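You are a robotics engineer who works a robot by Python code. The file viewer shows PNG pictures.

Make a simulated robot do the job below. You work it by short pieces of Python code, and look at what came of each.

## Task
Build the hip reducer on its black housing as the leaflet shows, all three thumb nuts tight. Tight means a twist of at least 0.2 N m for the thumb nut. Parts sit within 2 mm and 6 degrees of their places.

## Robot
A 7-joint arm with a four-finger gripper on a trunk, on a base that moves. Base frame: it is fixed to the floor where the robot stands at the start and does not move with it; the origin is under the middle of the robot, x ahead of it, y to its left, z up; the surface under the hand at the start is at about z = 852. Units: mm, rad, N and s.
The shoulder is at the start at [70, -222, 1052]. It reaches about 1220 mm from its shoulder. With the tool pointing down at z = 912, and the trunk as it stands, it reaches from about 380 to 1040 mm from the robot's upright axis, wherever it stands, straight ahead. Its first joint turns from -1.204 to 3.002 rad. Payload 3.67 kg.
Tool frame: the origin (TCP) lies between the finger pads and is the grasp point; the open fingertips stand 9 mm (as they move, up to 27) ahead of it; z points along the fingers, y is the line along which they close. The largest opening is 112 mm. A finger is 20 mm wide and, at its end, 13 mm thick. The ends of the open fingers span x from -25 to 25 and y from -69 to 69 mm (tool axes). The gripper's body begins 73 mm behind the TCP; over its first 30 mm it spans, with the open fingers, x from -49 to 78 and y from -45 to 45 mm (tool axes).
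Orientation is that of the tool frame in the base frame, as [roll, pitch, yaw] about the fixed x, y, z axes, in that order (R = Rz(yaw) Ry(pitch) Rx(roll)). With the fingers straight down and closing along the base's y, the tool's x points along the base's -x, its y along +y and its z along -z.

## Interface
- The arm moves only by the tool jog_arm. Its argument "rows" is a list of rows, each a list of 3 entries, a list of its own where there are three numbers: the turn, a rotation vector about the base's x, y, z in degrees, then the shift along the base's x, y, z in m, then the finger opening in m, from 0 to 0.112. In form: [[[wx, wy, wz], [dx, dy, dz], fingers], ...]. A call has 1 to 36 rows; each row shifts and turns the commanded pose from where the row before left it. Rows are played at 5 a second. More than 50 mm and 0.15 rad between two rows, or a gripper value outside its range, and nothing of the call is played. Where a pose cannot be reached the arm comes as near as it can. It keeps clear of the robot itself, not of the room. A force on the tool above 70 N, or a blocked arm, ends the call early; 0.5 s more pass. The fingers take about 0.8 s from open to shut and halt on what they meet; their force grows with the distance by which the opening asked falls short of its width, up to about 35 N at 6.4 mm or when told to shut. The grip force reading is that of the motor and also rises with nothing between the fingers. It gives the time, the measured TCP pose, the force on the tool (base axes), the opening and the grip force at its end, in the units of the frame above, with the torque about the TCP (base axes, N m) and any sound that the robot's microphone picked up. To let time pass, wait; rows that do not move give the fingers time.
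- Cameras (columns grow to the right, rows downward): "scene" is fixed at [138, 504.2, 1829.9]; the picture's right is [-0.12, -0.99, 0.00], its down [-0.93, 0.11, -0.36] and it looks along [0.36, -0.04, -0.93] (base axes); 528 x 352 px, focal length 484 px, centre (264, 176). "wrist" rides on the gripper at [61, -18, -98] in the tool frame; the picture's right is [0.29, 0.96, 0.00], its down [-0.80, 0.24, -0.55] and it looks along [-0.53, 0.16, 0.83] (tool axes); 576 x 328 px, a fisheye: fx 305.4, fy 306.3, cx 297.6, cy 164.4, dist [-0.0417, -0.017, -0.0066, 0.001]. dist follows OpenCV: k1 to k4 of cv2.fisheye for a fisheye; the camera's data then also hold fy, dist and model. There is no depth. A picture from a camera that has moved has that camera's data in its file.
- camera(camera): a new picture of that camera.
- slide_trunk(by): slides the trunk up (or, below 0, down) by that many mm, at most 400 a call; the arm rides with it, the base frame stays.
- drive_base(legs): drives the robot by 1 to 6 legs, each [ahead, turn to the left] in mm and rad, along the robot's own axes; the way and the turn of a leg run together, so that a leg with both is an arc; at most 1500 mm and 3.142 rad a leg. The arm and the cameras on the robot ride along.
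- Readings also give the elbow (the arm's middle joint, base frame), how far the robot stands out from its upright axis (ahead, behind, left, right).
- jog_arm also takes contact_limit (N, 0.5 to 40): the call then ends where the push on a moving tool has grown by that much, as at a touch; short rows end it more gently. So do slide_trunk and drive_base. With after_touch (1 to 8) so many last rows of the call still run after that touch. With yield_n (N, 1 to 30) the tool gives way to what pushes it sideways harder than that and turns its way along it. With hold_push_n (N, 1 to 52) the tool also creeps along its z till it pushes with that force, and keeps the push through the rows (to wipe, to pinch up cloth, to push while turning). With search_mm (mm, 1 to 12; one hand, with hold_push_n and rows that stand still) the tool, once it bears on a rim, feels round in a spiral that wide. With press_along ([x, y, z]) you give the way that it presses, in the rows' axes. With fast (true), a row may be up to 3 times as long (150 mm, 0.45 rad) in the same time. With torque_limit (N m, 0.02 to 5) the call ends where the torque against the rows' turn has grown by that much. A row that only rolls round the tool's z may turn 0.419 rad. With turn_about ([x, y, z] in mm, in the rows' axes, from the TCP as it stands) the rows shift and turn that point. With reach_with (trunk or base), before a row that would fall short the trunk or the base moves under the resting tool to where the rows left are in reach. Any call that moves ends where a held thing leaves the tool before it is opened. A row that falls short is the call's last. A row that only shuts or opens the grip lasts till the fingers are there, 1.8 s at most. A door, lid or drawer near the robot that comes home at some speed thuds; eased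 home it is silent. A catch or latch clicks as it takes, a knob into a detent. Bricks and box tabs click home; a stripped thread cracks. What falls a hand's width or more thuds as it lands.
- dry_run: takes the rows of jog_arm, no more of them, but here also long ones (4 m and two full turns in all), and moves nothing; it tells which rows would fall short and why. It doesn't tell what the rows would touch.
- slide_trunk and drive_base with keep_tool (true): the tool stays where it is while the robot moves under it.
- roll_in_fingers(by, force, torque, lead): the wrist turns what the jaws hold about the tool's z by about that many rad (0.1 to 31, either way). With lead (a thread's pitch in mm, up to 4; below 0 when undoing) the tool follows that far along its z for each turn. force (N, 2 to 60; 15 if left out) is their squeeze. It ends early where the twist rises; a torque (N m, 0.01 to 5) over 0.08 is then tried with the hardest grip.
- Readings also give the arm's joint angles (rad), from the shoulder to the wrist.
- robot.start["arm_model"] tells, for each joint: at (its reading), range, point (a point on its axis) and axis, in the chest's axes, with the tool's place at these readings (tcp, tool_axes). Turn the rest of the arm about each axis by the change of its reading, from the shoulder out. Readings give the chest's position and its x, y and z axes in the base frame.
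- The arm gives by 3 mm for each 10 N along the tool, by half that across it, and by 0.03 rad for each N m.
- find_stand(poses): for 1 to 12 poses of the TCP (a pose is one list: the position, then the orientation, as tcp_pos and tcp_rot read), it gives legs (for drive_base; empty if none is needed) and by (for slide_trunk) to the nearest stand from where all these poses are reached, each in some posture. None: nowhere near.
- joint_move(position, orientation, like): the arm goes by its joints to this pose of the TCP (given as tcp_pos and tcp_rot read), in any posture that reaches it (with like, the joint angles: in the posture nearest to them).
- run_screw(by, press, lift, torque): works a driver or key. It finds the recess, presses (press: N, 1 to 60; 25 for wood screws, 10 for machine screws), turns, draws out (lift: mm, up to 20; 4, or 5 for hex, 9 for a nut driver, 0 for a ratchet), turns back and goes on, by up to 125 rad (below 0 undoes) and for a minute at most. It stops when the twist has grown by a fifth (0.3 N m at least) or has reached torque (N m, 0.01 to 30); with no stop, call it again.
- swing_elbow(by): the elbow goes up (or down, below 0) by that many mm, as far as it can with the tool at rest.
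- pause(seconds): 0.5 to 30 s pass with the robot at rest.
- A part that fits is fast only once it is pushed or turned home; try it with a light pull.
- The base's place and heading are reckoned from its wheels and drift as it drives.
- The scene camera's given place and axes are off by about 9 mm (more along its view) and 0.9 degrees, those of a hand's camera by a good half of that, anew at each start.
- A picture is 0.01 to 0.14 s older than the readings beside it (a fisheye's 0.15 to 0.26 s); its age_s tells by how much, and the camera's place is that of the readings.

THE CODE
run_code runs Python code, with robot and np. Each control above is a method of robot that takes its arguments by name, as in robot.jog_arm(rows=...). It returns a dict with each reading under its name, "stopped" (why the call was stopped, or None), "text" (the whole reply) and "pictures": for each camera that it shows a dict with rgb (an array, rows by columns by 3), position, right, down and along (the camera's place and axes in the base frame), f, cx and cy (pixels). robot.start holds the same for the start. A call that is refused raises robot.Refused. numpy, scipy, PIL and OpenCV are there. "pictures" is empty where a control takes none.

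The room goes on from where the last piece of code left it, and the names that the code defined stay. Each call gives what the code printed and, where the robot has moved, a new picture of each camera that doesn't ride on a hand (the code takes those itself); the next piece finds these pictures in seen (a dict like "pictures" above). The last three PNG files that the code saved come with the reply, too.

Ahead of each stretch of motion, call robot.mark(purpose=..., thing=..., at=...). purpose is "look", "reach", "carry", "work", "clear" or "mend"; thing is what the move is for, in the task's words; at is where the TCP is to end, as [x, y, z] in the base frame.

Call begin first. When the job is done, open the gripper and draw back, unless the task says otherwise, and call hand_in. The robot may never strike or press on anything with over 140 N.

Request:
begin()

```text
The code runs in /workdir/runs/start0.
t: 0.0
tcp_pos: [423.0, 475.8, 1142.5]
tcp_rot: [-3.142, 0.001, -3.141]
force: [0.1, 0.0, 0.1]
torque: [0.0, 0.0, 0.03]
width: 112.1
grasp_force: 0.2
joint angles: [2.066, -0.379, 1.791, 1.299, 2.009, 1.709, -1.381]
elbow: [477.6, 4.4, 1286.2]
trunk travel left (down, up): [-500.0, 340.0]
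robot x, y, heading: [1.0, -0.9, 0.003]
stands out: [571.0, 280.0, 554.0, 308.0]
chest position: [0.5, -0.5, 1052.7]
chest axes: [[1.0, 0.0, -0.0002], [0.0, 1.0, -0.0001], [0.0002, 0.0001, 1.0]]
at 0 s; pictures: scene
```

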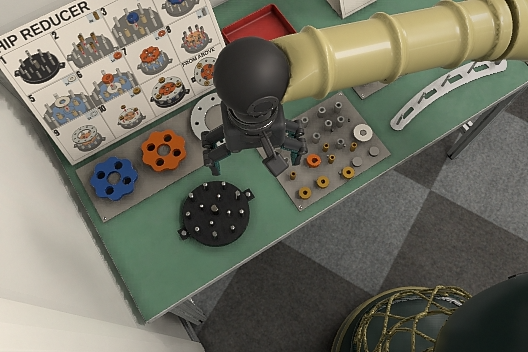

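```python
from PIL import Image
import cv2, json
print({k:v for k,v in robot.start.items() if k not in('pictures','text')})
s=robot.camera(camera='scene'); w=robot.camera(camera='wrist')
print(w['text'])
for n,r in (('scene',s),('wrist',w)):
    p=r['pictures'][n]
    print({k:v for k,v in p.items() if k!='rgb'})
    im=Image.fromarray(p['rgb']); im.resize((im.width*3,im.height*3),Image.LANCZOS).save(n+'0.png')
```

```text
{'stopped': None, 't': 0.0, 'tcp_pos': [423.0, 475.8, 1142.5], 'tcp_rot': [-3.142, 0.001, -3.141], 'force': [0.1, 0.0, 0.1], 'torque': [0.0, 0.0, 0.03], 'width': 112.1, 'grasp_force': 0.2, 'joint angles': [2.066, -0.379, 1.791, 1.299, 2.009, 1.709, -1.381], 'elbow': [477.6, 4.4, 1286.2], 'trunk travel left (down, up)': [-500.0, 340.0], 'robot x, y, heading': [1.0, -0.9, 0.003], 'stands out': [571.0, 280.0, 554.0, 308.0], 'chest position': [0.5, -0.5, 1052.7], 'chest axes': [[1.0, 0.0, -0.0002], [0.0, 1.0, -0.0001], [0.0002, 0.0001, 1.0]], 'arm_model': {'at': [2.06664, -0.37943, 1.79106, 1.29905, 2.00905, 1.70938, -1.38056], 'range': [[-1.15192, 2.96706], [-0.40143, 2.56563], [-2.56563, 2.56563], [0.03491, 2.51327], [-2.86234, 2.86234], [-2.00713, 2.00713], [-3.00197, 3.00197]], 'point': [[69.8, -136.3, 0.1], [69.8, -221.6, 0.1], [197.3, -163.8, 69.0], [479.2, 4.1, 230.7], [483.4, 157.7, 267.3], [422.4, 475.1, 312.4], [422.4, 475.1, 257.4]], 'axis': [[0.0, -1.0, -0.0001], [0.4759, 0.0001, -0.8795], [0.817, 0.3703, 0.4421], [-0.3932, -0.2031, 0.8967], [-0.187, 0.9726, 0.1382], [-0.982, -0.1888, -0.0002], [0.0002, 0.0001, -1.0]], 'slides': [False, False, False, False, False, False, False], 'tcp': [422.4, 475.1, 90.9], 'tool_axes': [[-1.0, 0.0002, -0.0002], [0.0002, 1.0, 0.0001], [0.0002, 0.0001, -1.0]]}}
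taken
{'position': array([ 138. ,  504.2, 1829.9]), 'right': array([-0.1228, -0.9924,  0.    ]), 'down': array([-0.925 ,  0.1145, -0.3622]), 'along': array([ 0.3594, -0.0445, -0.9321]), 'f': 483.6, 'cx': 264.0, 'cy': 176.0, 'age_s': 0.137}
{'position': array([ 361.5,  457.6, 1240.1]), 'right': array([-2.883e-01,  9.576e-01, -5.000e-04]), 'down': array([0.7976, 0.2404, 0.5532]), 'along': array([ 0.5299,  0.159 , -0.8331]), 'f': 305.4, 'cx': 297.6, 'cy': 164.4, 'fy': 306.3, 'dist': array([-0.0417, -0.017 , -0.0066,  0.001 ]), 'model': 'fisheye', 'age_s': 0.241}
at 0 s; pictures: scene0.png, wrist0.png
```

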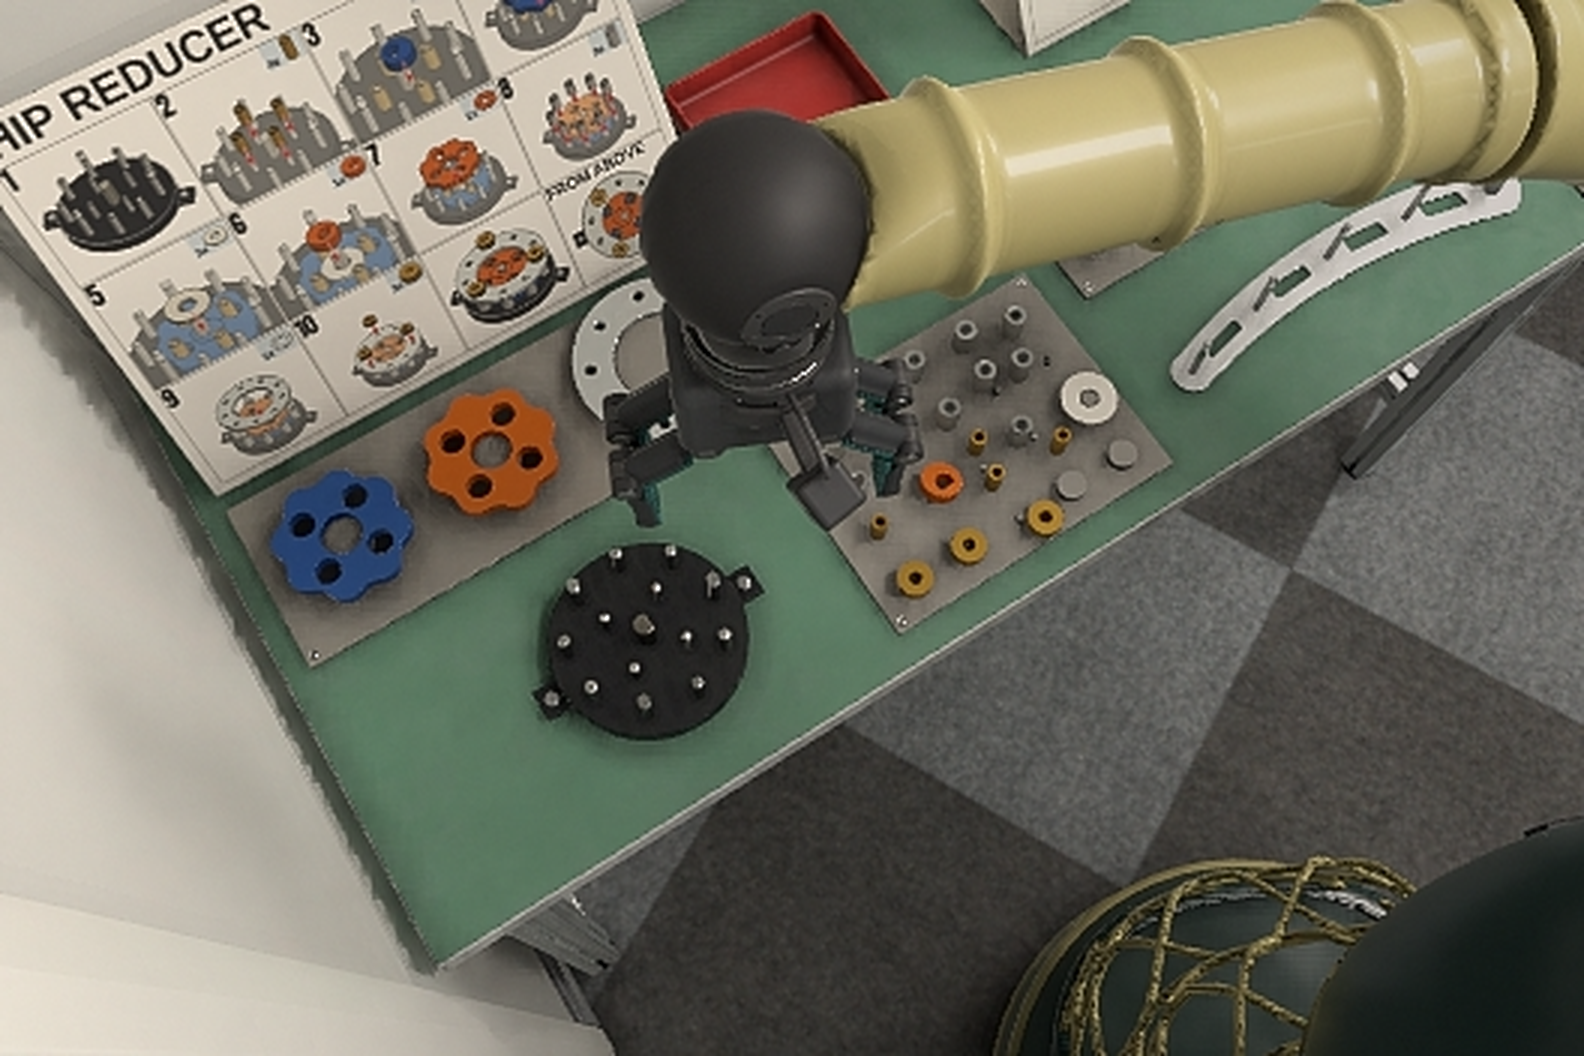

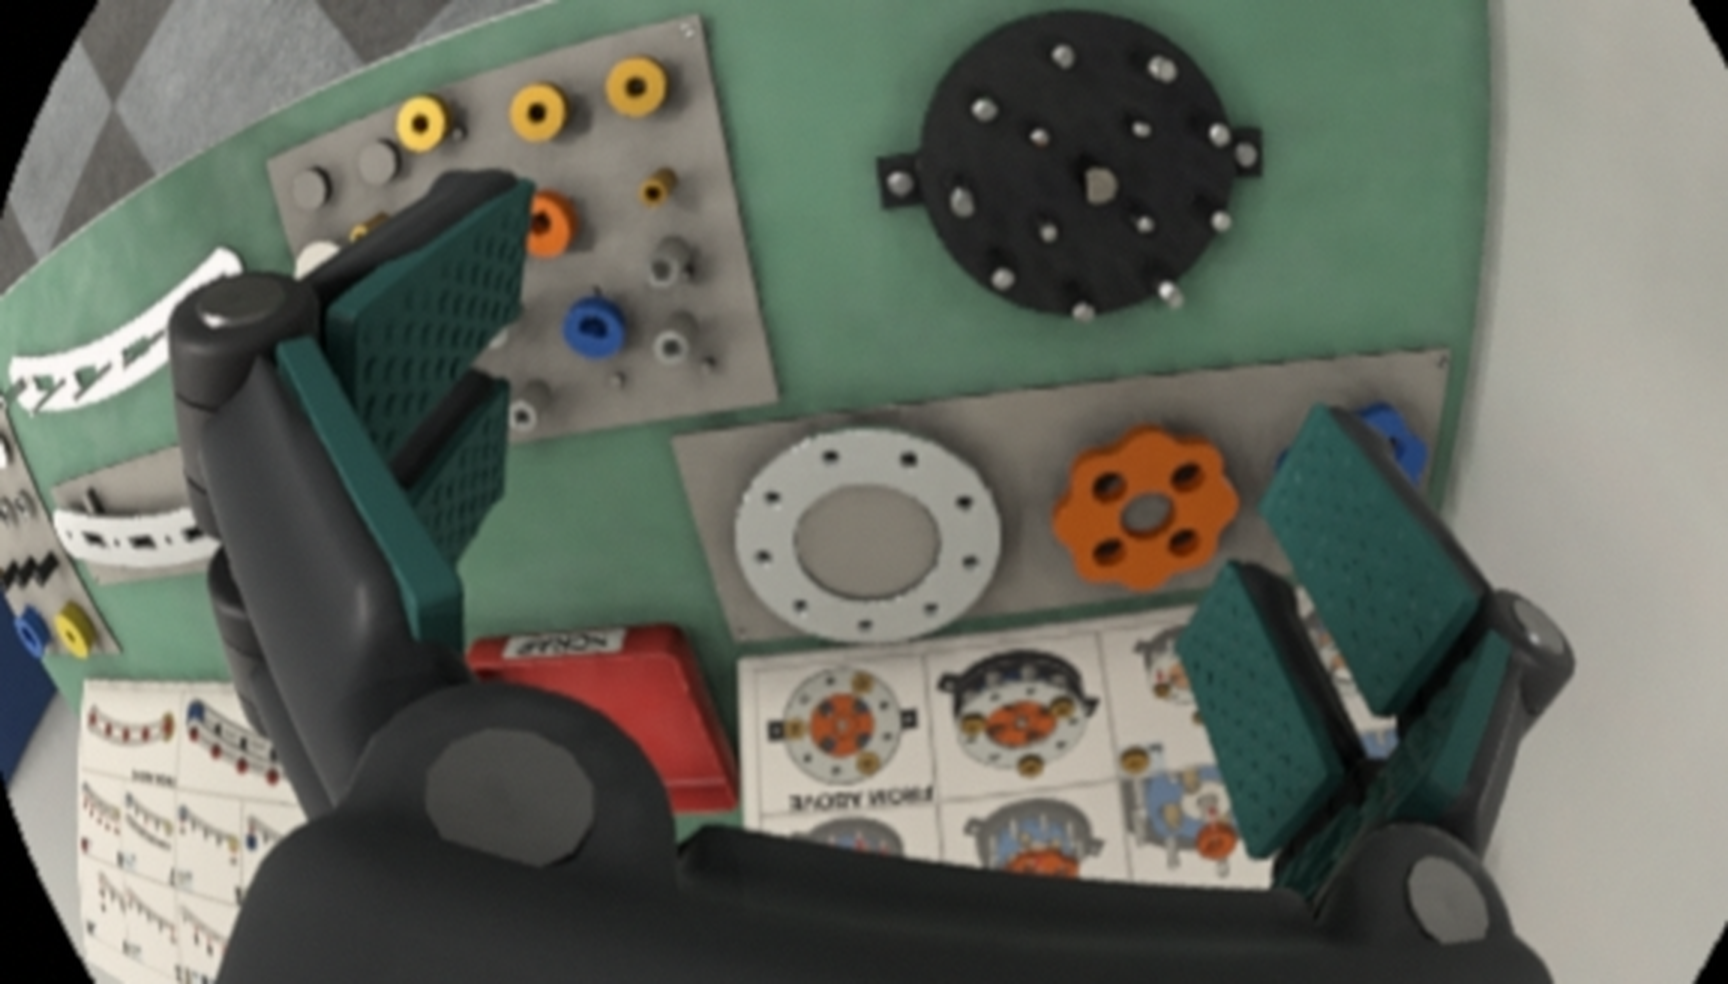

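```python
def grab(n,k=6):
    ps=[robot.camera(camera=n)['pictures'][n] for i in range(k)]
    p=dict(ps[-1]); p['rgb']=np.mean([q['rgb'].astype(float) for q in ps],0)
    return p
def crop(p,x0,y0,x1,y1,z,name,rot=0):
    a=np.clip(p['rgb'],0,255).astype(np.uint8)[y0:y1,x0:x1]
    im=Image.fromarray(a).resize(((x1-x0)*z,(y1-y0)*z),Image.BICUBIC)
    if rot: im=im.rotate(rot,Image.BICUBIC,expand=True)
    im.save(name)
S0=grab('scene'); W0=grab('wrist')
print(np.abs(S0['rgb']-s['pictures']['scene']['rgb']).mean())
crop(S0,0,0,235,170,7,'a.png')
crop(S0,255,85,400,215,9,'b.png')
crop(S0,170,170,265,255,12,'c.png')
```

```text
0.6565659554828588
at 0 s; pictures: a.png, b.png, c.png
```

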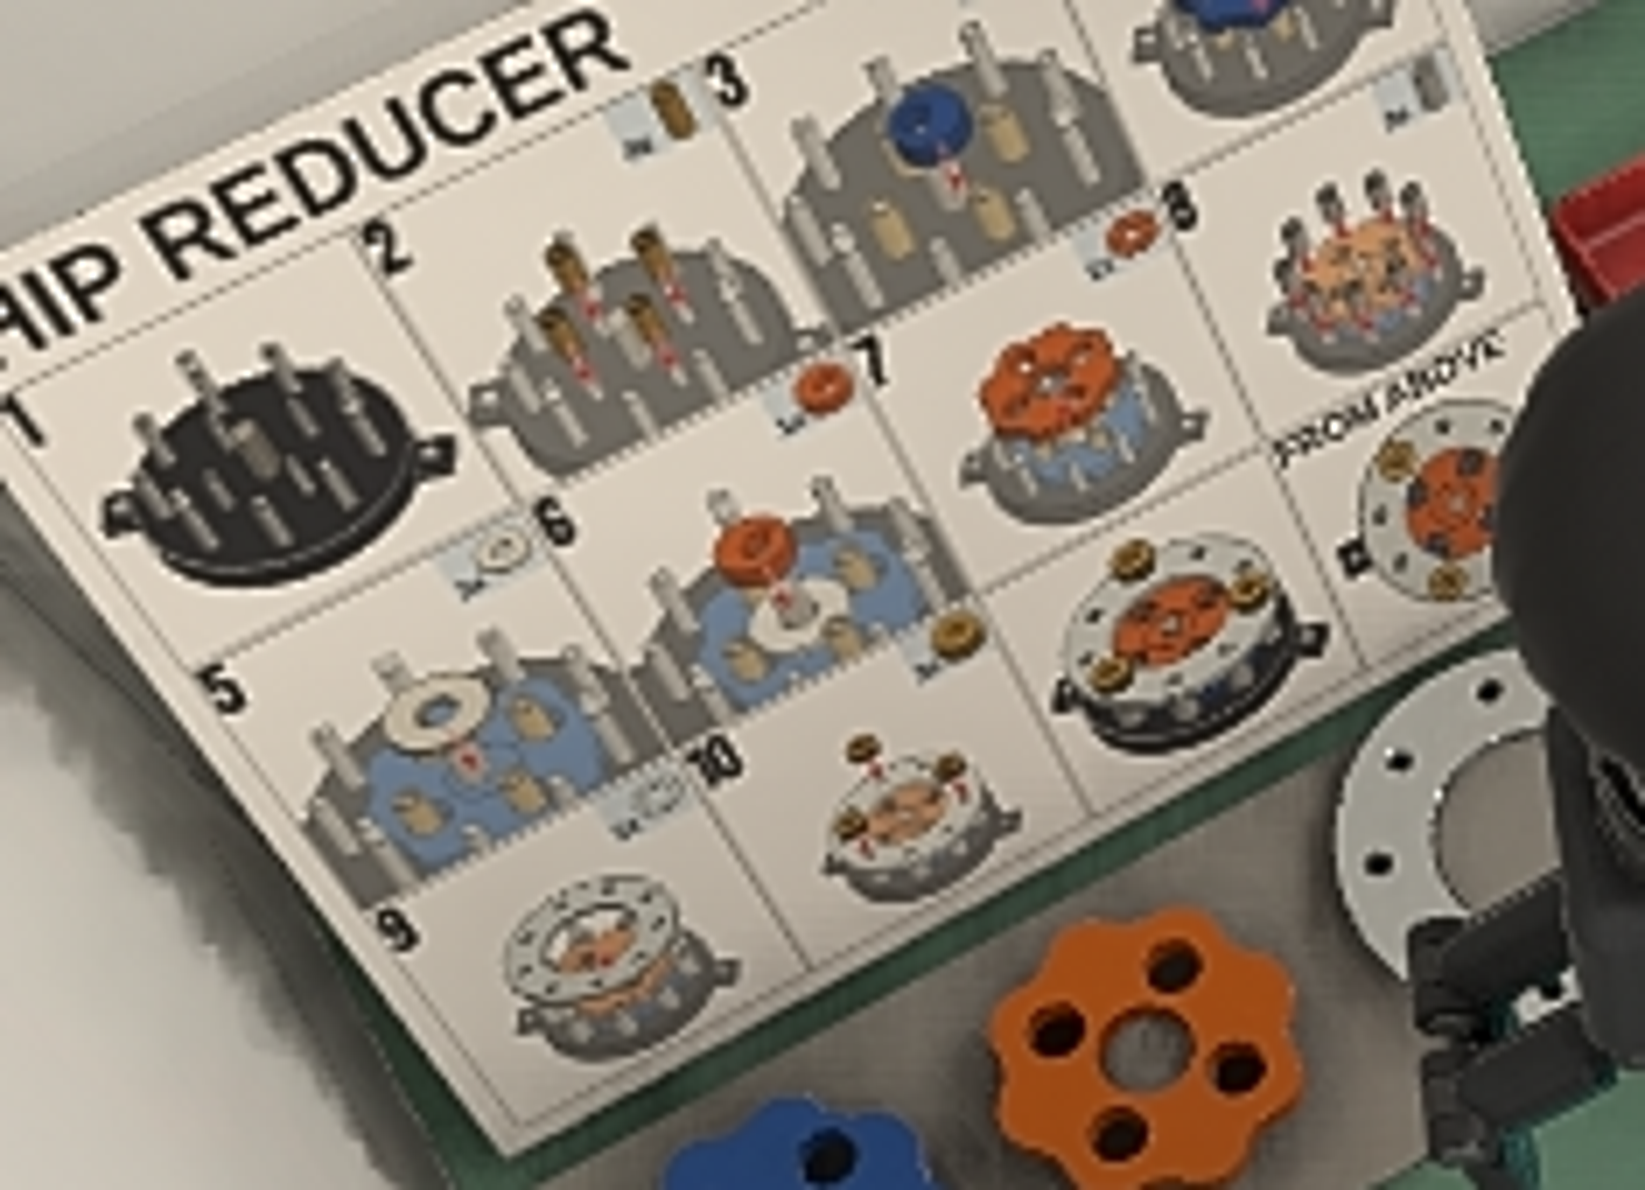

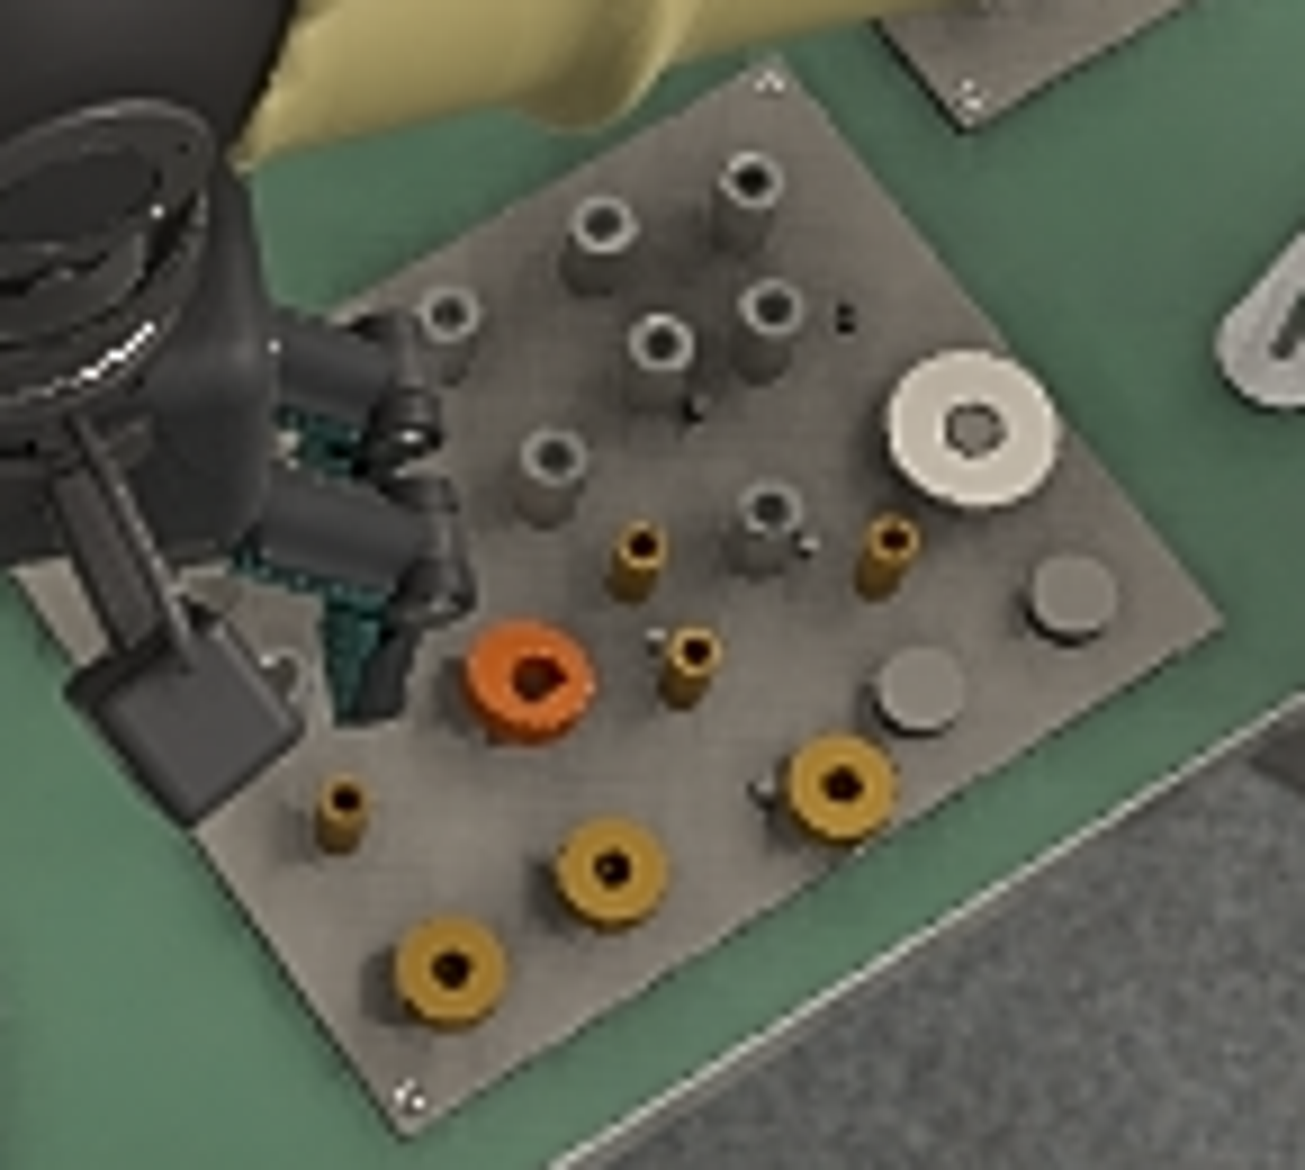

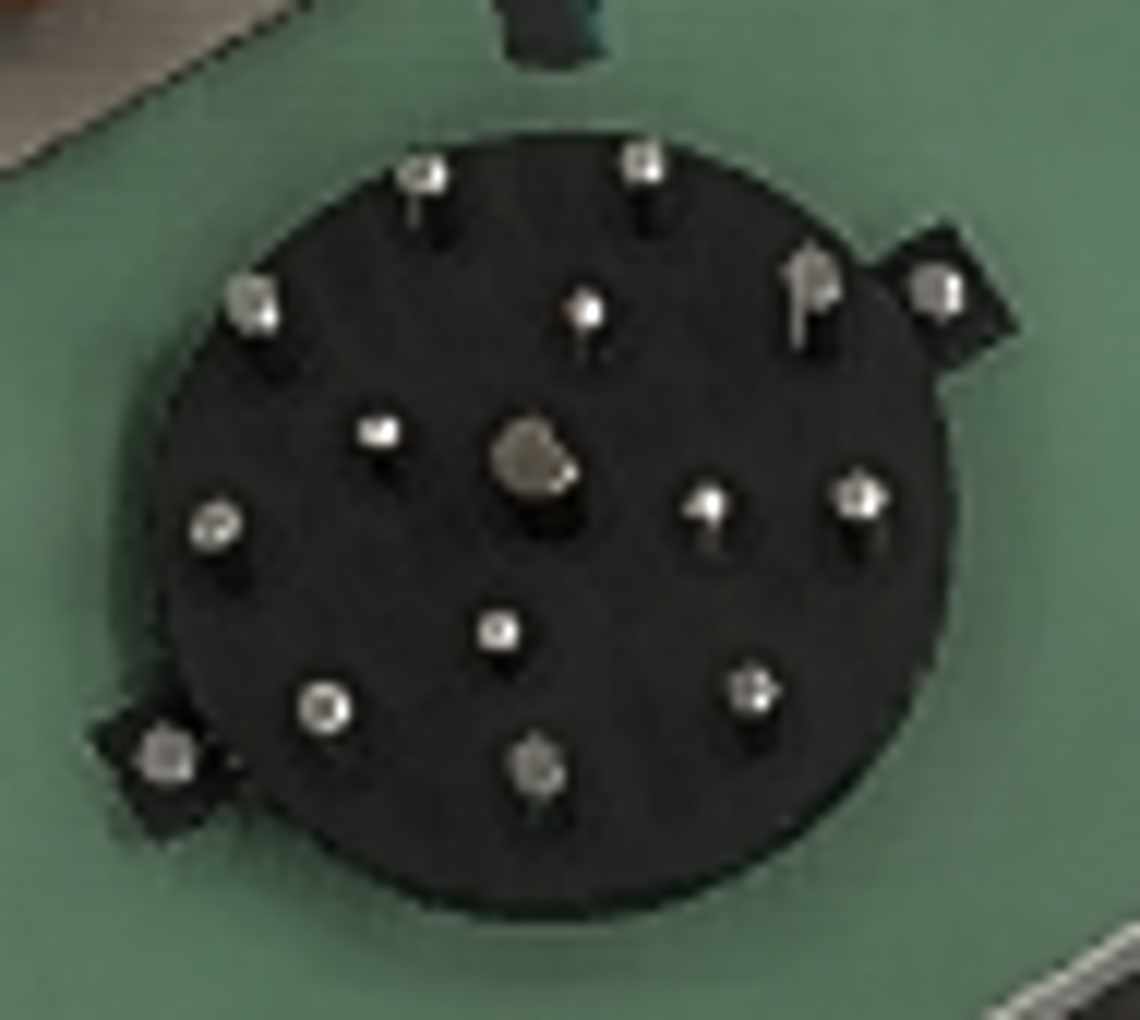

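```python
from scipy.spatial.transform import Rotation as Rot
from scipy.optimize import least_squares
np.set_printoptions(precision=2,suppress=True,linewidth=160)
def camR(p): 
    M=np.stack([p['right'],p['down'],p['along']],1).astype(float)
    u,_,vt=np.linalg.svd(M); return u@vt
def pix2cam(p,uv):
    uv=np.atleast_2d(np.array(uv,float))
    if p.get('model')=='fisheye':
        x=(uv[:,0]-p['cx'])/p['f']; y=(uv[:,1]-p['cy'])/p['fy']; td=np.hypot(x,y); k=p['dist']; t=td.copy()
        for i in range(12):
            t2=t*t; t=t-(t*(1+k[0]*t2+k[1]*t2**2+k[2]*t2**3+k[3]*t2**4)-td)/(1+3*k[0]*t2+5*k[1]*t2**2+7*k[2]*t2**3+9*k[3]*t2**4)
        sc=np.sin(t)/np.maximum(td,1e-9); return np.stack([x*sc,y*sc,np.cos(t)],1)
    d=np.stack([(uv[:,0]-p['cx'])/p['f'],(uv[:,1]-p['cy'])/p['f'],np.ones(len(uv))],1)
    return d/np.linalg.norm(d,axis=1)[:,None]
def cam2pix(p,c):
    if p.get('model')=='fisheye':
        r=np.hypot(c[:,0],c[:,1]); t=np.arctan2(r,c[:,2]); k=p['dist']; t2=t*t
        td=t*(1+k[0]*t2+k[1]*t2**2+k[2]*t2**3+k[3]*t2**4); sc=td/np.maximum(r,1e-9)
        return np.stack([p['cx']+p['f']*c[:,0]*sc,p['cy']+p['fy']*c[:,1]*sc],1)
    return np.stack([p['cx']+p['f']*c[:,0]/c[:,2],p['cy']+p['f']*c[:,1]/c[:,2]],1)
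def rays(p,uv): return pix2cam(p,uv)@camR(p).T
def proj(p,X): return cam2pix(p,(np.atleast_2d(np.array(X,float))-p['position'])@camR(p))
def onz(p,uv,z):
    d=rays(p,uv); return p['position']+d*((z-p['position'][2])/d[:,2])[:,None]
def tri(obs):
    A=np.zeros((3,3));b=np.zeros(3)
    for p,uv in obs:
        d=rays(p,uv)[0]; M=np.eye(3)-np.outer(d,d); A+=M; b+=M@p['position']
    X=np.linalg.solve(A,b); return X,[np.round(proj(p,X)[0]-np.array(uv),1) for p,uv in obs]
def ortho(p,x0,x1,y0,y1,z,res):
    # top view: up = +x, left = +y
    xs=np.arange(x1,x0,-res); ys=np.arange(y1,y0,-res)
    X,Y=np.meshgrid(xs,ys,indexing='ij'); P=np.stack([X.ravel(),Y.ravel(),np.full(X.size,z)],1)
    uv=proj(p,P).astype(np.float32).reshape(len(xs),len(ys),2)
    return np.clip(cv2.remap(p['rgb'].astype(np.float32),uv[...,0],uv[...,1],cv2.INTER_CUBIC),0,255).astype(np.uint8)
f3=lambda u,v:((u+.5)/3-.5,(v+.5)/3-.5)
pairs={'shaft':((644,624),(1100,186)),'ear1':((744,582),(900,183)),'ear2':((551,699),(1245,154)),'nut1':((915,578),(636,87)),'nut2':((969,544),(538,112)),'nut3':((1045,517),(421,123)),
'odisc':((491,450),(1147,513)),'traycorner':((901,633),(700,15)),'traycorner2':((1172,463),(268,160)),'bush1':((880,521),(653,191)),'platec':((310,667),(1449,350)),'ocam':((943,481),(540,222))}
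for k,(a,b) in pairs.items():
    print(k,*tri([(S0,f3(*a)),(W0,f3(*b))]), onz(S0,f3(*a),852)[0])
Image.fromarray(np.hstack([ortho(S0,250,850,150,850,860,0.8),ortho(W0,250,850,150,850,860,0.8)])).save('a.png')
```

```text
shaft [426.01 559.98 915.7 ] [array([3.6, 4.4]), array([2.8, 9.6])] [456.68 570.63 852.  ]
ear1 [438.49 489.3  947.27] [array([4.8, 3.1]), array([6.4, 9.1])] [479.15 497.18 852.  ]
ear2 [396.2  630.35 867.89] [array([3.5, 4.3]), array([2.3, 8.2])] [410.47 639.13 852.  ]
nut1 [ 410.54  400.   1011.6 ] [array([-1.6,  1.7]), array([-4.9,  2.5])] [467.16 375.71 852.  ]
nut2 [437.13 358.8  971.75] [array([-1.8,  4.2]), array([-6.3,  6.8])] [488.03 333.14 852.  ]
nut3 [461.06 297.66 932.8 ] [array([-0.9,  5.2]), array([-4.6,  8.2])] [501.91 274.94 852.  ]
odisc [605.95 676.99 827.12] [array([-0.4,  4.3]), array([-2.7,  5. ])] [604.64 671.25 852.  ]
traycorner [389.99 407.56 977.86] [array([-0.7,  0.4]), array([-1.6,  0.3])] [427.86 391.76 852.  ]
traycorner2 [502.48 190.76 893.13] [array([0.2, 6. ]), array([-2.8,  8.5])] [532.56 174.23 852.  ]
bush1 [ 410.87  426.95 1103.76] [array([-2.2,  3.7]), array([-11.4,   9.3])] [513.53 394.19 852.  ]
platec [445.71 803.46 843.47] [array([1.8, 4.8]), array([-0.5,  6.4])] [454.01 804.48 852.  ]
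ocam [483.23 363.46 957.6 ] [array([-0.1,  6. ]), array([-4.2, 10.6])] [539.04 343.84 852.  ]
at 0 s; pictures: a.png
```

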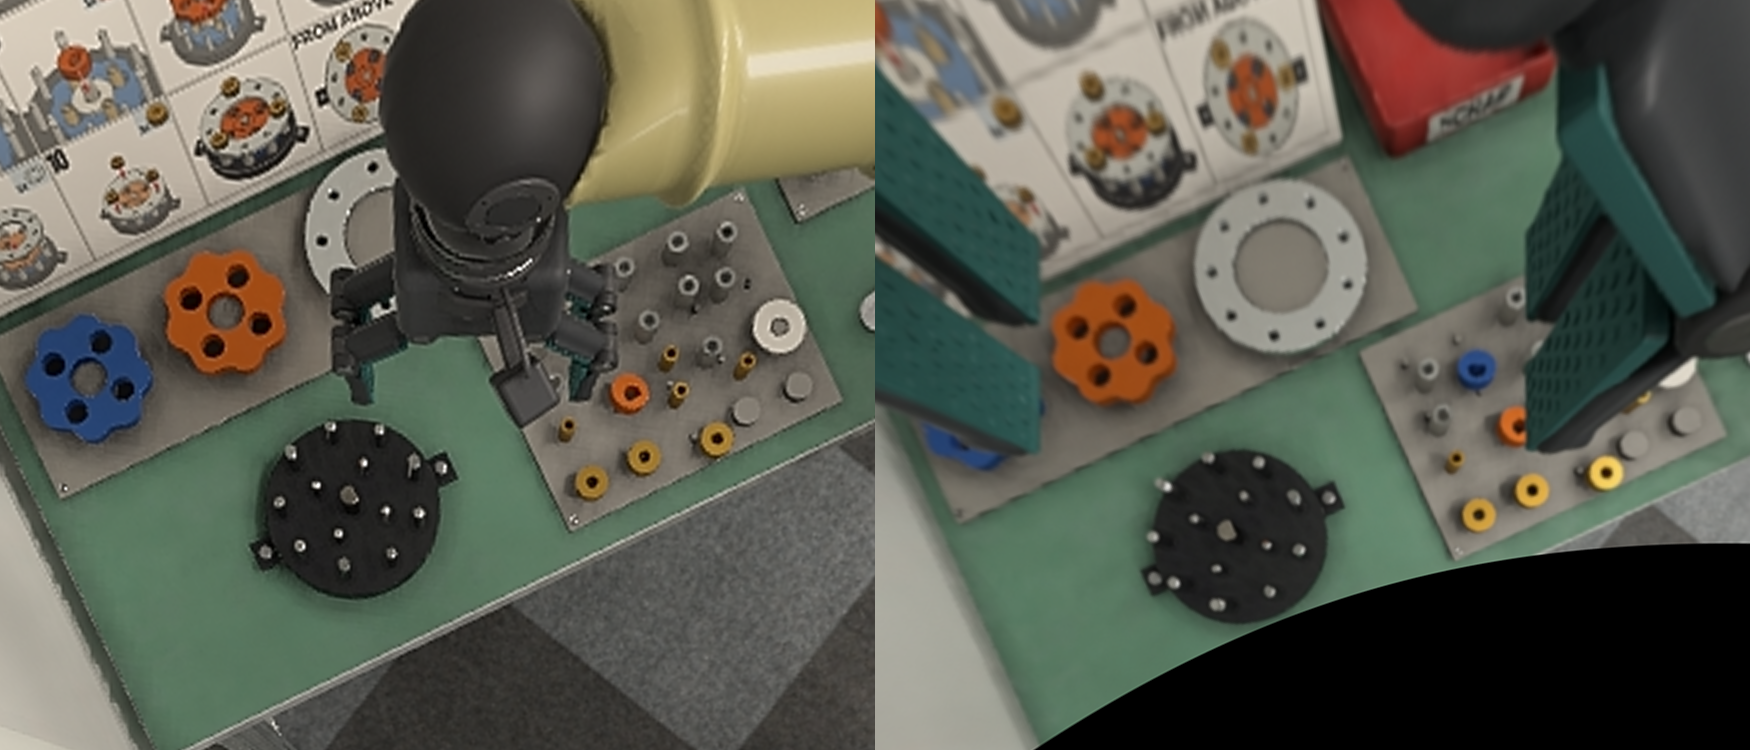

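```python
def Rof(rot): return Rot.from_euler('xyz',rot).as_matrix()
st=robot.start
Rt=Rof(st['tcp_rot']); pt=np.array(st['tcp_pos'])
print('cam in tool',Rt.T@(W0['position']-pt)); print(np.round(Rt.T@camR(W0),4).tolist())
def toolplane(p,R,t,y,res=0.15):
    xs=np.arange(-50,50,res); zs=np.arange(-60,35,res)
    Z,X=np.meshgrid(zs,xs,indexing='ij'); P=np.stack([X.ravel(),np.full(X.size,y),Z.ravel()],1)@R.T+t
    uv=proj(p,P).astype(np.float32).reshape(len(zs),len(xs),2)
    im=np.clip(cv2.remap(p['rgb'].astype(np.float32),uv[...,0],uv[...,1],cv2.INTER_CUBIC)*1.6,0,255).astype(np.uint8)
    for x in range(-40,50,10): cv2.line(im,(int((x+50)/res),0),(int((x+50)/res),im.shape[0]),(255,255,0) if x==0 else (200,100,100),1)
    for z in range(-50,35,10): cv2.line(im,(0,int((z+60)/res)),(im.shape[1],int((z+60)/res)),(255,255,0) if z==0 else (200,100,100),1)
    return im
Image.fromarray(np.hstack([toolplane(W0,Rt,pt,-56),toolplane(W0,Rt,pt,56)])).save('a.png')
def down(yaw): return [np.pi,0,np.pi+np.radians(yaw)]
for yaw in (25,-65,115):
    poses=[[x,y,z]+down(yaw) for x,y,z in [(425,560,890),(425,560,1000),(525,770,875),(578,660,875),(640,527,875),(445,365,875),(520,190,875),(640,250,875)]]
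    try: print(yaw,robot.find_stand(poses=poses)['text'])
    except Exception as e: print(e)
```

```text
cam in tool [ 61.41 -18.12 -97.67]
[[0.2877, -0.7983, -0.5291], [0.9577, 0.2402, 0.1584], [0.0006, -0.5523, 0.8336]]
25 legs: [[0.0, 1.326], [309.2, 0.0], [0.0, -1.326]]
by: 0.0
-65 legs: [[0.0, 1.326], [309.2, 0.0], [0.0, -1.326]]
by: 0.0
115 legs: [[0.0, 1.326], [309.2, 0.0], [0.0, -1.326]]
by: 0.0
at 0 s; pictures: scene, a.png
```

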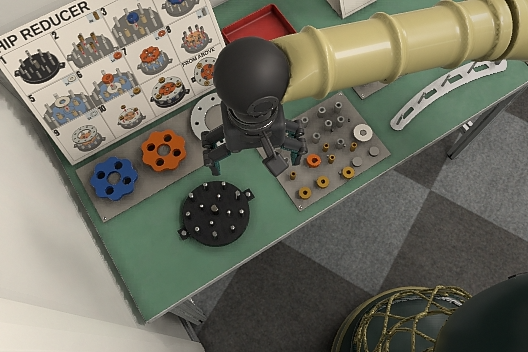

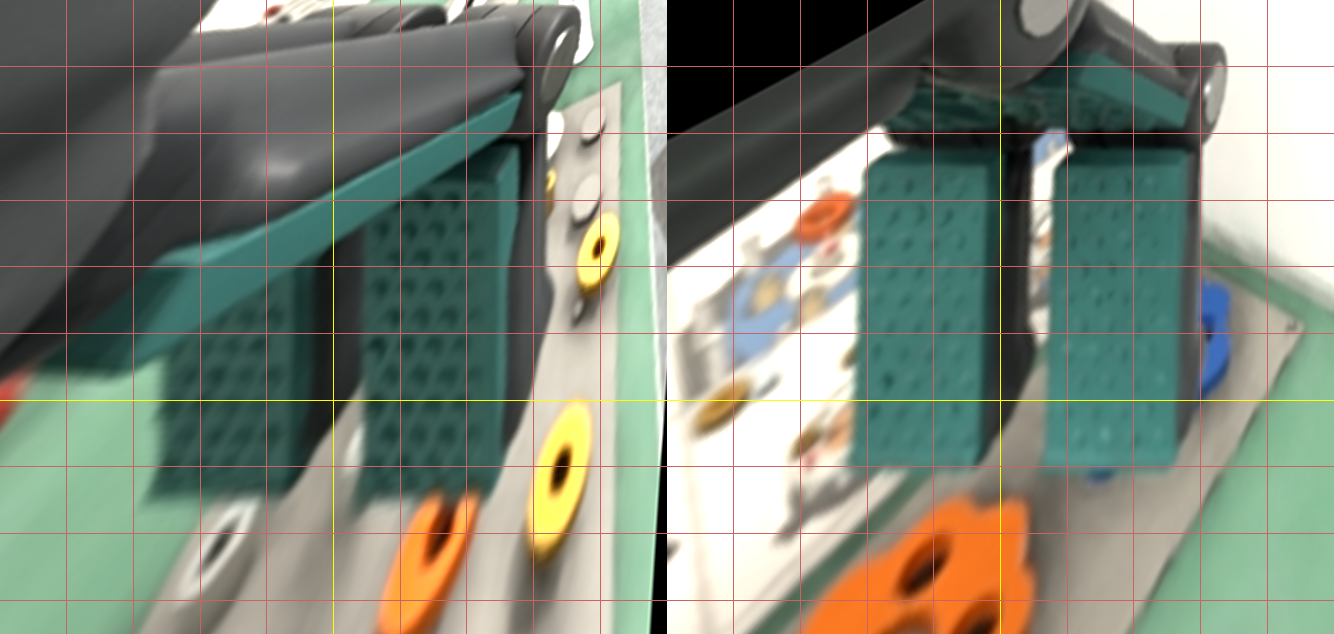

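```python
am=st['arm_model']
q0=np.array(am['at']); PT=np.array(am['point']); AX=np.array(am['axis']); AX/=np.linalg.norm(AX,axis=1)[:,None]; RG=np.array(am['range'])
def fk(q,allp=False):
    R=np.eye(3); t=np.zeros(3); pts=[]
    for i in range(7):
        pts.append(R@PT[i]+t)
        Ri=Rot.from_rotvec(AX[i]*(q[i]-q0[i])).as_matrix()
        t=t+R@(PT[i]-Ri@PT[i]); R=R@Ri
    p=R@np.array(am['tcp'])+t; Rr=R@np.array(am['tool_axes']).T
    return (p,Rr,pts) if allp else (p,Rr)
R0=np.diag([-1.,1,-1])
def Rz(deg): return Rot.from_euler('z',deg,degrees=True).as_matrix()
def Ry_(psi): return Rz(psi)@R0
def ik(p,R,qi):
    def f(q):
        a,b=fk(q); return np.r_[(a-p),300*Rot.from_matrix(b@R.T).as_rotvec(),1.0*(q-qi)]
    r=least_squares(f,np.clip(qi,RG[:,0]+.01,RG[:,1]-.01),bounds=(RG[:,0],RG[:,1])); return r.x,np.linalg.norm(r.fun[:6])
qi=np.array([1.5,0.3,1.3,1.5,1.5,1.5,-1.])
for h in (40,48,56):
    print('h',h)
    for nm,P in dict(hous=(425,560,900),blue=(525,770,880),cover=(640,527,880),nut3=(480,270,880),wash=(570,225,880),roll=(640,260,880)).items():
        p=Rz(-h)@np.array(P,float)-[0,0,1052]
        q,e=ik(p,Rz(-h)@Ry_(25),qi); print(nm,q,round(e,1),Rz(h)@fk(q,True)[2][3]+[0,0,1052])
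```

```text
h 40
hous [ 1.69  0.25  1.57  1.67  1.69  1.58 -1.46] 0.0 [ 645.46  132.19 1111.62]
blue [ 1.65 -0.15  1.53  0.77  1.66  1.59 -1.96] 0.0 [ 510.64  289.   1089.14]
cover [ 1.67  0.43  1.52  1.47  1.66  1.57 -1.84] 0.0 [ 685.59   47.81 1098.16]
nut3 [ 1.72  0.81  1.53  2.27  1.69  1.55 -1.42] 0.0 [ 713.74 -150.79 1106.1 ]
wash [ 1.72  0.98  1.51  2.21  1.68  1.57 -1.65] 0.0 [ 702.78 -237.68 1097.84]
roll [ 1.71  0.94  1.5   2.03  1.67  1.57 -1.79] 0.0 [ 707.08 -216.64 1097.02]
h 48
hous [ 1.7   0.42  1.55  1.76  1.69  1.58 -1.4 ] 0.0 [ 669.18  145.23 1113.44]
blue [ 1.65  0.07  1.52  0.95  1.66  1.58 -1.86] 0.0 [ 559.06  289.93 1092.05]
cover [ 1.68  0.62  1.5   1.57  1.66  1.57 -1.79] 0.0 [ 709.28   50.65 1099.03]
nut3 [ 1.73  0.99  1.51  2.34  1.69  1.56 -1.39] 0.0 [ 728.34 -142.37 1100.88]
wash [ 1.74  1.17  1.5   2.28  1.67  1.59 -1.63] 0.0 [ 712.73 -234.52 1088.2 ]
roll [ 1.73  1.13  1.49  2.11  1.66  1.59 -1.77] 0.0 [ 717.69 -214.88 1088.84]
h 56
hous [ 1.71  0.6   1.53  1.85  1.69  1.58 -1.35] 0.0 [ 689.42  157.82 1113.95]
blue [ 1.66  0.28  1.51  1.1   1.66  1.58 -1.78] 0.0 [ 597.19  294.12 1094.52]
cover [ 1.7   0.81  1.49  1.67  1.66  1.57 -1.75] 0.0 [ 728.     53.76 1097.9 ]
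nut3 [ 1.75  1.18  1.51  2.41  1.69  1.59 -1.37] 0.0 [ 737.85 -136.33 1090.26]
wash [ 1.74  1.37  1.51  2.35  1.67  1.62 -1.62] 0.0 [ 716.18 -232.77 1073.38]
roll [ 1.74  1.33  1.5   2.17  1.65  1.62 -1.76] 0.0 [ 722.17 -213.57 1075.32]
at 0 s; pictures: none, as the robot has not moved
```

```python
LOG=[]
def show(r,keys=('stopped','t','tcp_pos','tcp_rot','force','torque','width','grasp_force')):
    print(' | '.join(f"{k}: {r.get(k)}" for k in keys))
    ex={k:v for k,v in r.items() if k not in keys+('text','pictures','joint angles','elbow','trunk travel left (down, up)','robot x, y, heading','stands out','chest position','chest axes')}
    if ex: print('   ',ex)
robot.mark(purpose='reach',thing='stand from which the housing and all parts are in reach',at=[423,476,1142])
r=robot.drive_base(legs=[[0,0.785]],keep_tool=True)
print(r['text'])
W1=grab('wrist',3); print({k:v for k,v in W1.items() if k!='rgb'})
crop(W1,0,0,576,328,3,'a.png')
```

```text
t: 7.0
tcp_pos: [434.3, 465.5, 1142.3]
tcp_rot: [-3.138, -0.004, 3.123]
force: [0.0, -0.2, -0.4]
torque: [-0.02, -0.04, 0.02]
width: 112.1
grasp_force: 0.0
joint angles: [2.014, 0.449, 1.649, 1.754, 2.023, 1.756, -0.998]
elbow: [651.5, 50.9, 1259.6]
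trunk travel left (down, up): [-499.0, 341.0]
robot x, y, heading: [-1.8, -0.9, 0.763]
stands out: [705.0, 280.0, 300.0, 491.0]
chest position: [0.5, -1.3, 1050.3]
chest axes: [[0.7234, 0.6905, -0.0002], [-0.6905, 0.7234, 0.0004], [0.0004, -0.0002, 1.0]]
{'position': array([ 372.3,  448.7, 1239.9]), 'right': array([-0.27,  0.96, -0.  ]), 'down': array([0.8 , 0.23, 0.55]), 'along': array([ 0.53,  0.15, -0.83]), 'f': 305.4, 'cx': 297.6, 'cy': 164.4, 'fy': 306.3, 'dist': array([-0.04, -0.02, -0.01,  0.  ]), 'model': 'fisheye', 'age_s': 0.228}
at 7 s; pictures: scene, a.png
```

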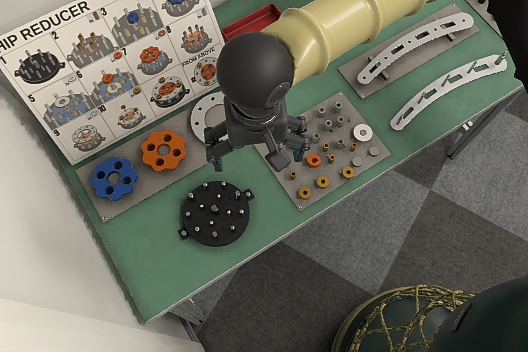

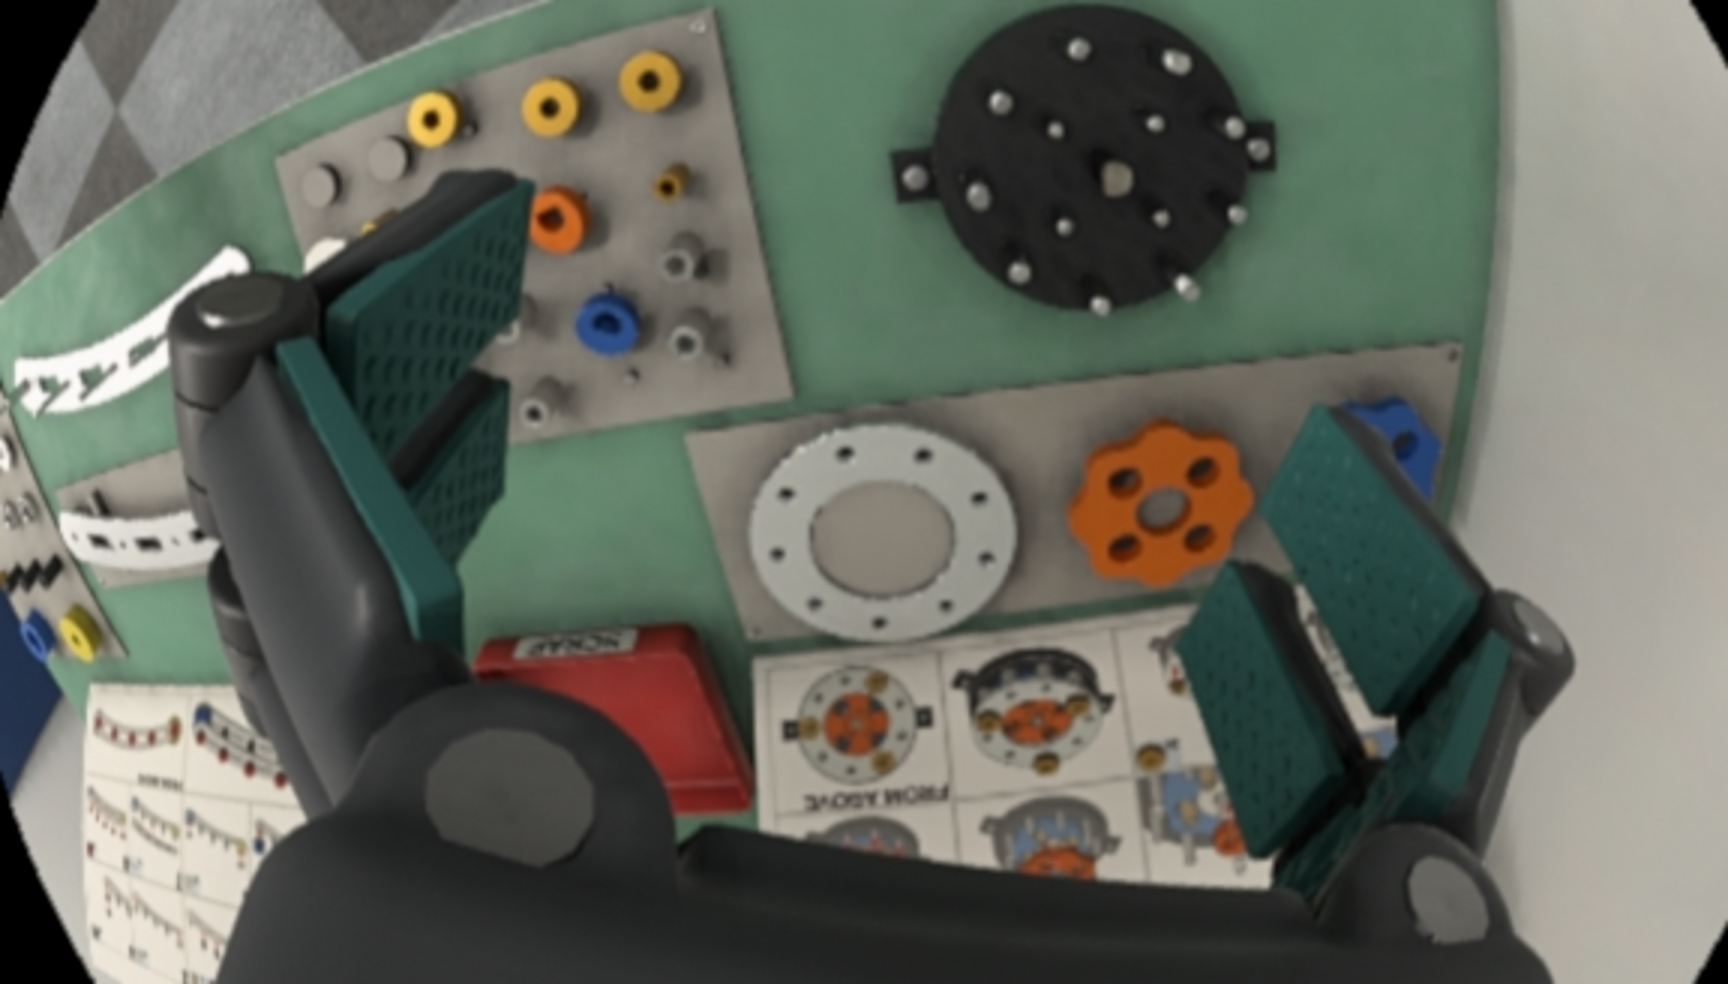

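```python
CUR=r
VIEWS={}
def pose(r=None):
    r=r or CUR; return np.array(r['tcp_pos'],float),Rof(r['tcp_rot'])
def yawof(R): 
    M=R@R0.T; return np.degrees(np.arctan2(M[1,0],M[0,0]))
def tilt(R): return np.degrees(np.array([R[0,2],R[1,2]]))
def snap(name,k=3):
    rs=[robot.camera(camera='wrist') for i in range(k)]
    p=dict(rs[-1]['pictures']['wrist']); p['rgb']=np.mean([q['pictures']['wrist']['rgb'].astype(float) for q in rs],0)
    p['tp'],p['tR']=pose(); p['width']=CUR['width']; p['pos0']=p['position'].copy(); p['R0']=camR(p); p['q']=CUR['joint angles']
    VIEWS[name]=p; return p
def mkrows(p0,Ra,w0,wps,vmax=42.,acc=14.,rmax=0.135,blend=30.,wspan=None,tail=0):
    # wps: list of (p,R,width or None); rounded corners, eased ends
    P=[np.array(p0,float)]+[np.array(w[0],float) for w in wps]; Rs=[Ra]+[w[1] for w in wps]; Ws=[w0]
    for w in wps: Ws.append(Ws[-1] if w[2] is None else w[2])
    rv=[np.zeros(3)]
    for i in range(1,len(P)): rv.append(rv[-1]+Rot.from_matrix(Rs[i]@Rs[i-1].T).as_rotvec())
    k=vmax/rmax
    V=np.array([np.r_[P[i],rv[i]*k,Ws[i]*1e-3] for i in range(len(P))])
    nrm=lambda d: np.maximum(np.maximum(np.linalg.norm(d[...,:3],axis=-1),np.linalg.norm(d[...,3:6],axis=-1)),1e-6)
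    pts=[V[0]]
    for i in range(1,len(V)-1):
        a,b=V[i-1]-V[i],V[i+1]-V[i]; la,lb=nrm(a),nrm(b); bl=blend[i-1] if isinstance(blend,(list,tuple)) else blend
        A=V[i]+a*min(bl/la,0.5); B=V[i]+b*min(bl/lb,0.5)
        for t in np.linspace(0,1,9): pts.append((1-t)**2*A+2*t*(1-t)*V[i]+t*t*B)
    pts.append(V[-1]); pts=np.array(pts); S=np.r_[0,np.cumsum(nrm(np.diff(pts,axis=0)))]; L=S[-1]
    n=1
    while True:
        v=np.minimum(vmax,acc*np.minimum(np.arange(1,n+1)-0.3,np.arange(n,0,-1)-0.6))
        if v.sum()>=L: break
        n+=1
    ss=np.r_[0,np.cumsum(v)*L/v.sum()]
    Q=np.stack([np.interp(ss,S,pts[:,j]) for j in range(7)],1)
    Rq=[Rot.from_rotvec(q[3:6]/k).as_matrix()@Ra for q in Q]
    fix=Rot.from_matrix(Rs[-1]@Rq[-1].T).as_rotvec()
    Rq=[Rot.from_rotvec(fix*i/n).as_matrix()@Rq[i] for i in range(n+1)]
    rows=[]
    for i in range(1,n+1):
        rows.append([np.degrees(Rot.from_matrix(Rq[i]@Rq[i-1].T).as_rotvec()).tolist(),((Q[i,:3]-Q[i-1,:3])/1000).tolist(),float(np.clip(Q[i,6],0,0.112))])
    for i in range(tail): rows.append([[0,0,0],[0,0,0],rows[-1][2]])
    return rows
WCMD=112.
def jog(rows,quiet=False,**kw):
    global CUR,WCMD
    r=robot.jog_arm(rows=rows,**kw); CUR=r; WCMD=rows[-1][2]*1000; LOG.append((rows,kw,{k:v for k,v in r.items() if k!='pictures'}))
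    if not quiet: rep(r)
    return r
def rep(r):
    p,R=pose(r)
    ex={k:v for k,v in r.items() if k not in ('t','tcp_pos','tcp_rot','force','torque','width','grasp_force','text','pictures','joint angles','elbow','trunk travel left (down, up)','robot x, y, heading','stands out','chest position','chest axes') and v is not None}
    print(f"t={r['t']} p={p} yaw={yawof(R):.2f} tilt={tilt(R)} F={r['force']} T={r['torque']} w={r['width']} g={r['grasp_force']} q7={r['joint angles'][6]}",ex if ex else '')
def go(wps,tail=1,vmax=42.,acc=14.,blend=30.,**kw):
    p,R=pose(); rows=mkrows(p,R,WCMD,wps,vmax=vmax,acc=acc,blend=blend,tail=tail)
    r=jog(rows,**kw); p,R=pose()
    print('   rows',len(rows),'err',p-np.array(wps[-1][0]),np.degrees(Rot.from_matrix(R@wps[-1][1].T).as_rotvec()))
    return r
snap('v1')
robot.mark(purpose='look',thing='black housing and its pins',at=[402,548,985])
r=go([([402,548,985],Ry_(25),112)])
p=snap('v2'); crop(p,0,0,576,328,3,'a.png'); print(r['text'])
```

```text
t=9.3 p=[400.7 548.9 985.5] yaw=25.19 tilt=[-0.09 -0.08] F=[0.3, -0.2, 0.0] T=[-0.01, 0.01, 0.0] w=112.1 g=0.0 q7=-1.403 {"joints allow a turn about the tool's z of": [5.061, -1.571]}
   rows 9 err [-1.3  0.9  0.5] [-0.08  0.09  0.19]
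t: 9.3
tcp_pos: [400.7, 548.9, 985.5]
tcp_rot: [-3.141, -0.002, -2.702]
force: [0.3, -0.2, 0.0]
torque: [-0.01, 0.01, 0.0]
width: 112.1
grasp_force: 0.0
joint angles: [1.824, 0.312, 1.576, 1.721, 1.824, 1.616, -1.403]
elbow: [644.4, 132.6, 1175.3]
joints allow a turn about the tool's z of: [5.061, -1.571]
trunk travel left (down, up): [-499.0, 341.0]
robot x, y, heading: [-1.8, -0.9, 0.763]
stands out: [721.0, 280.0, 300.0, 415.0]
chest position: [-0.3, -0.3, 1048.1]
chest axes: [[0.7235, 0.6903, -0.0001], [-0.6903, 0.7235, 0.0002], [0.0002, -0.0001, 1.0]]
at 9 s; pictures: scene, a.png
```

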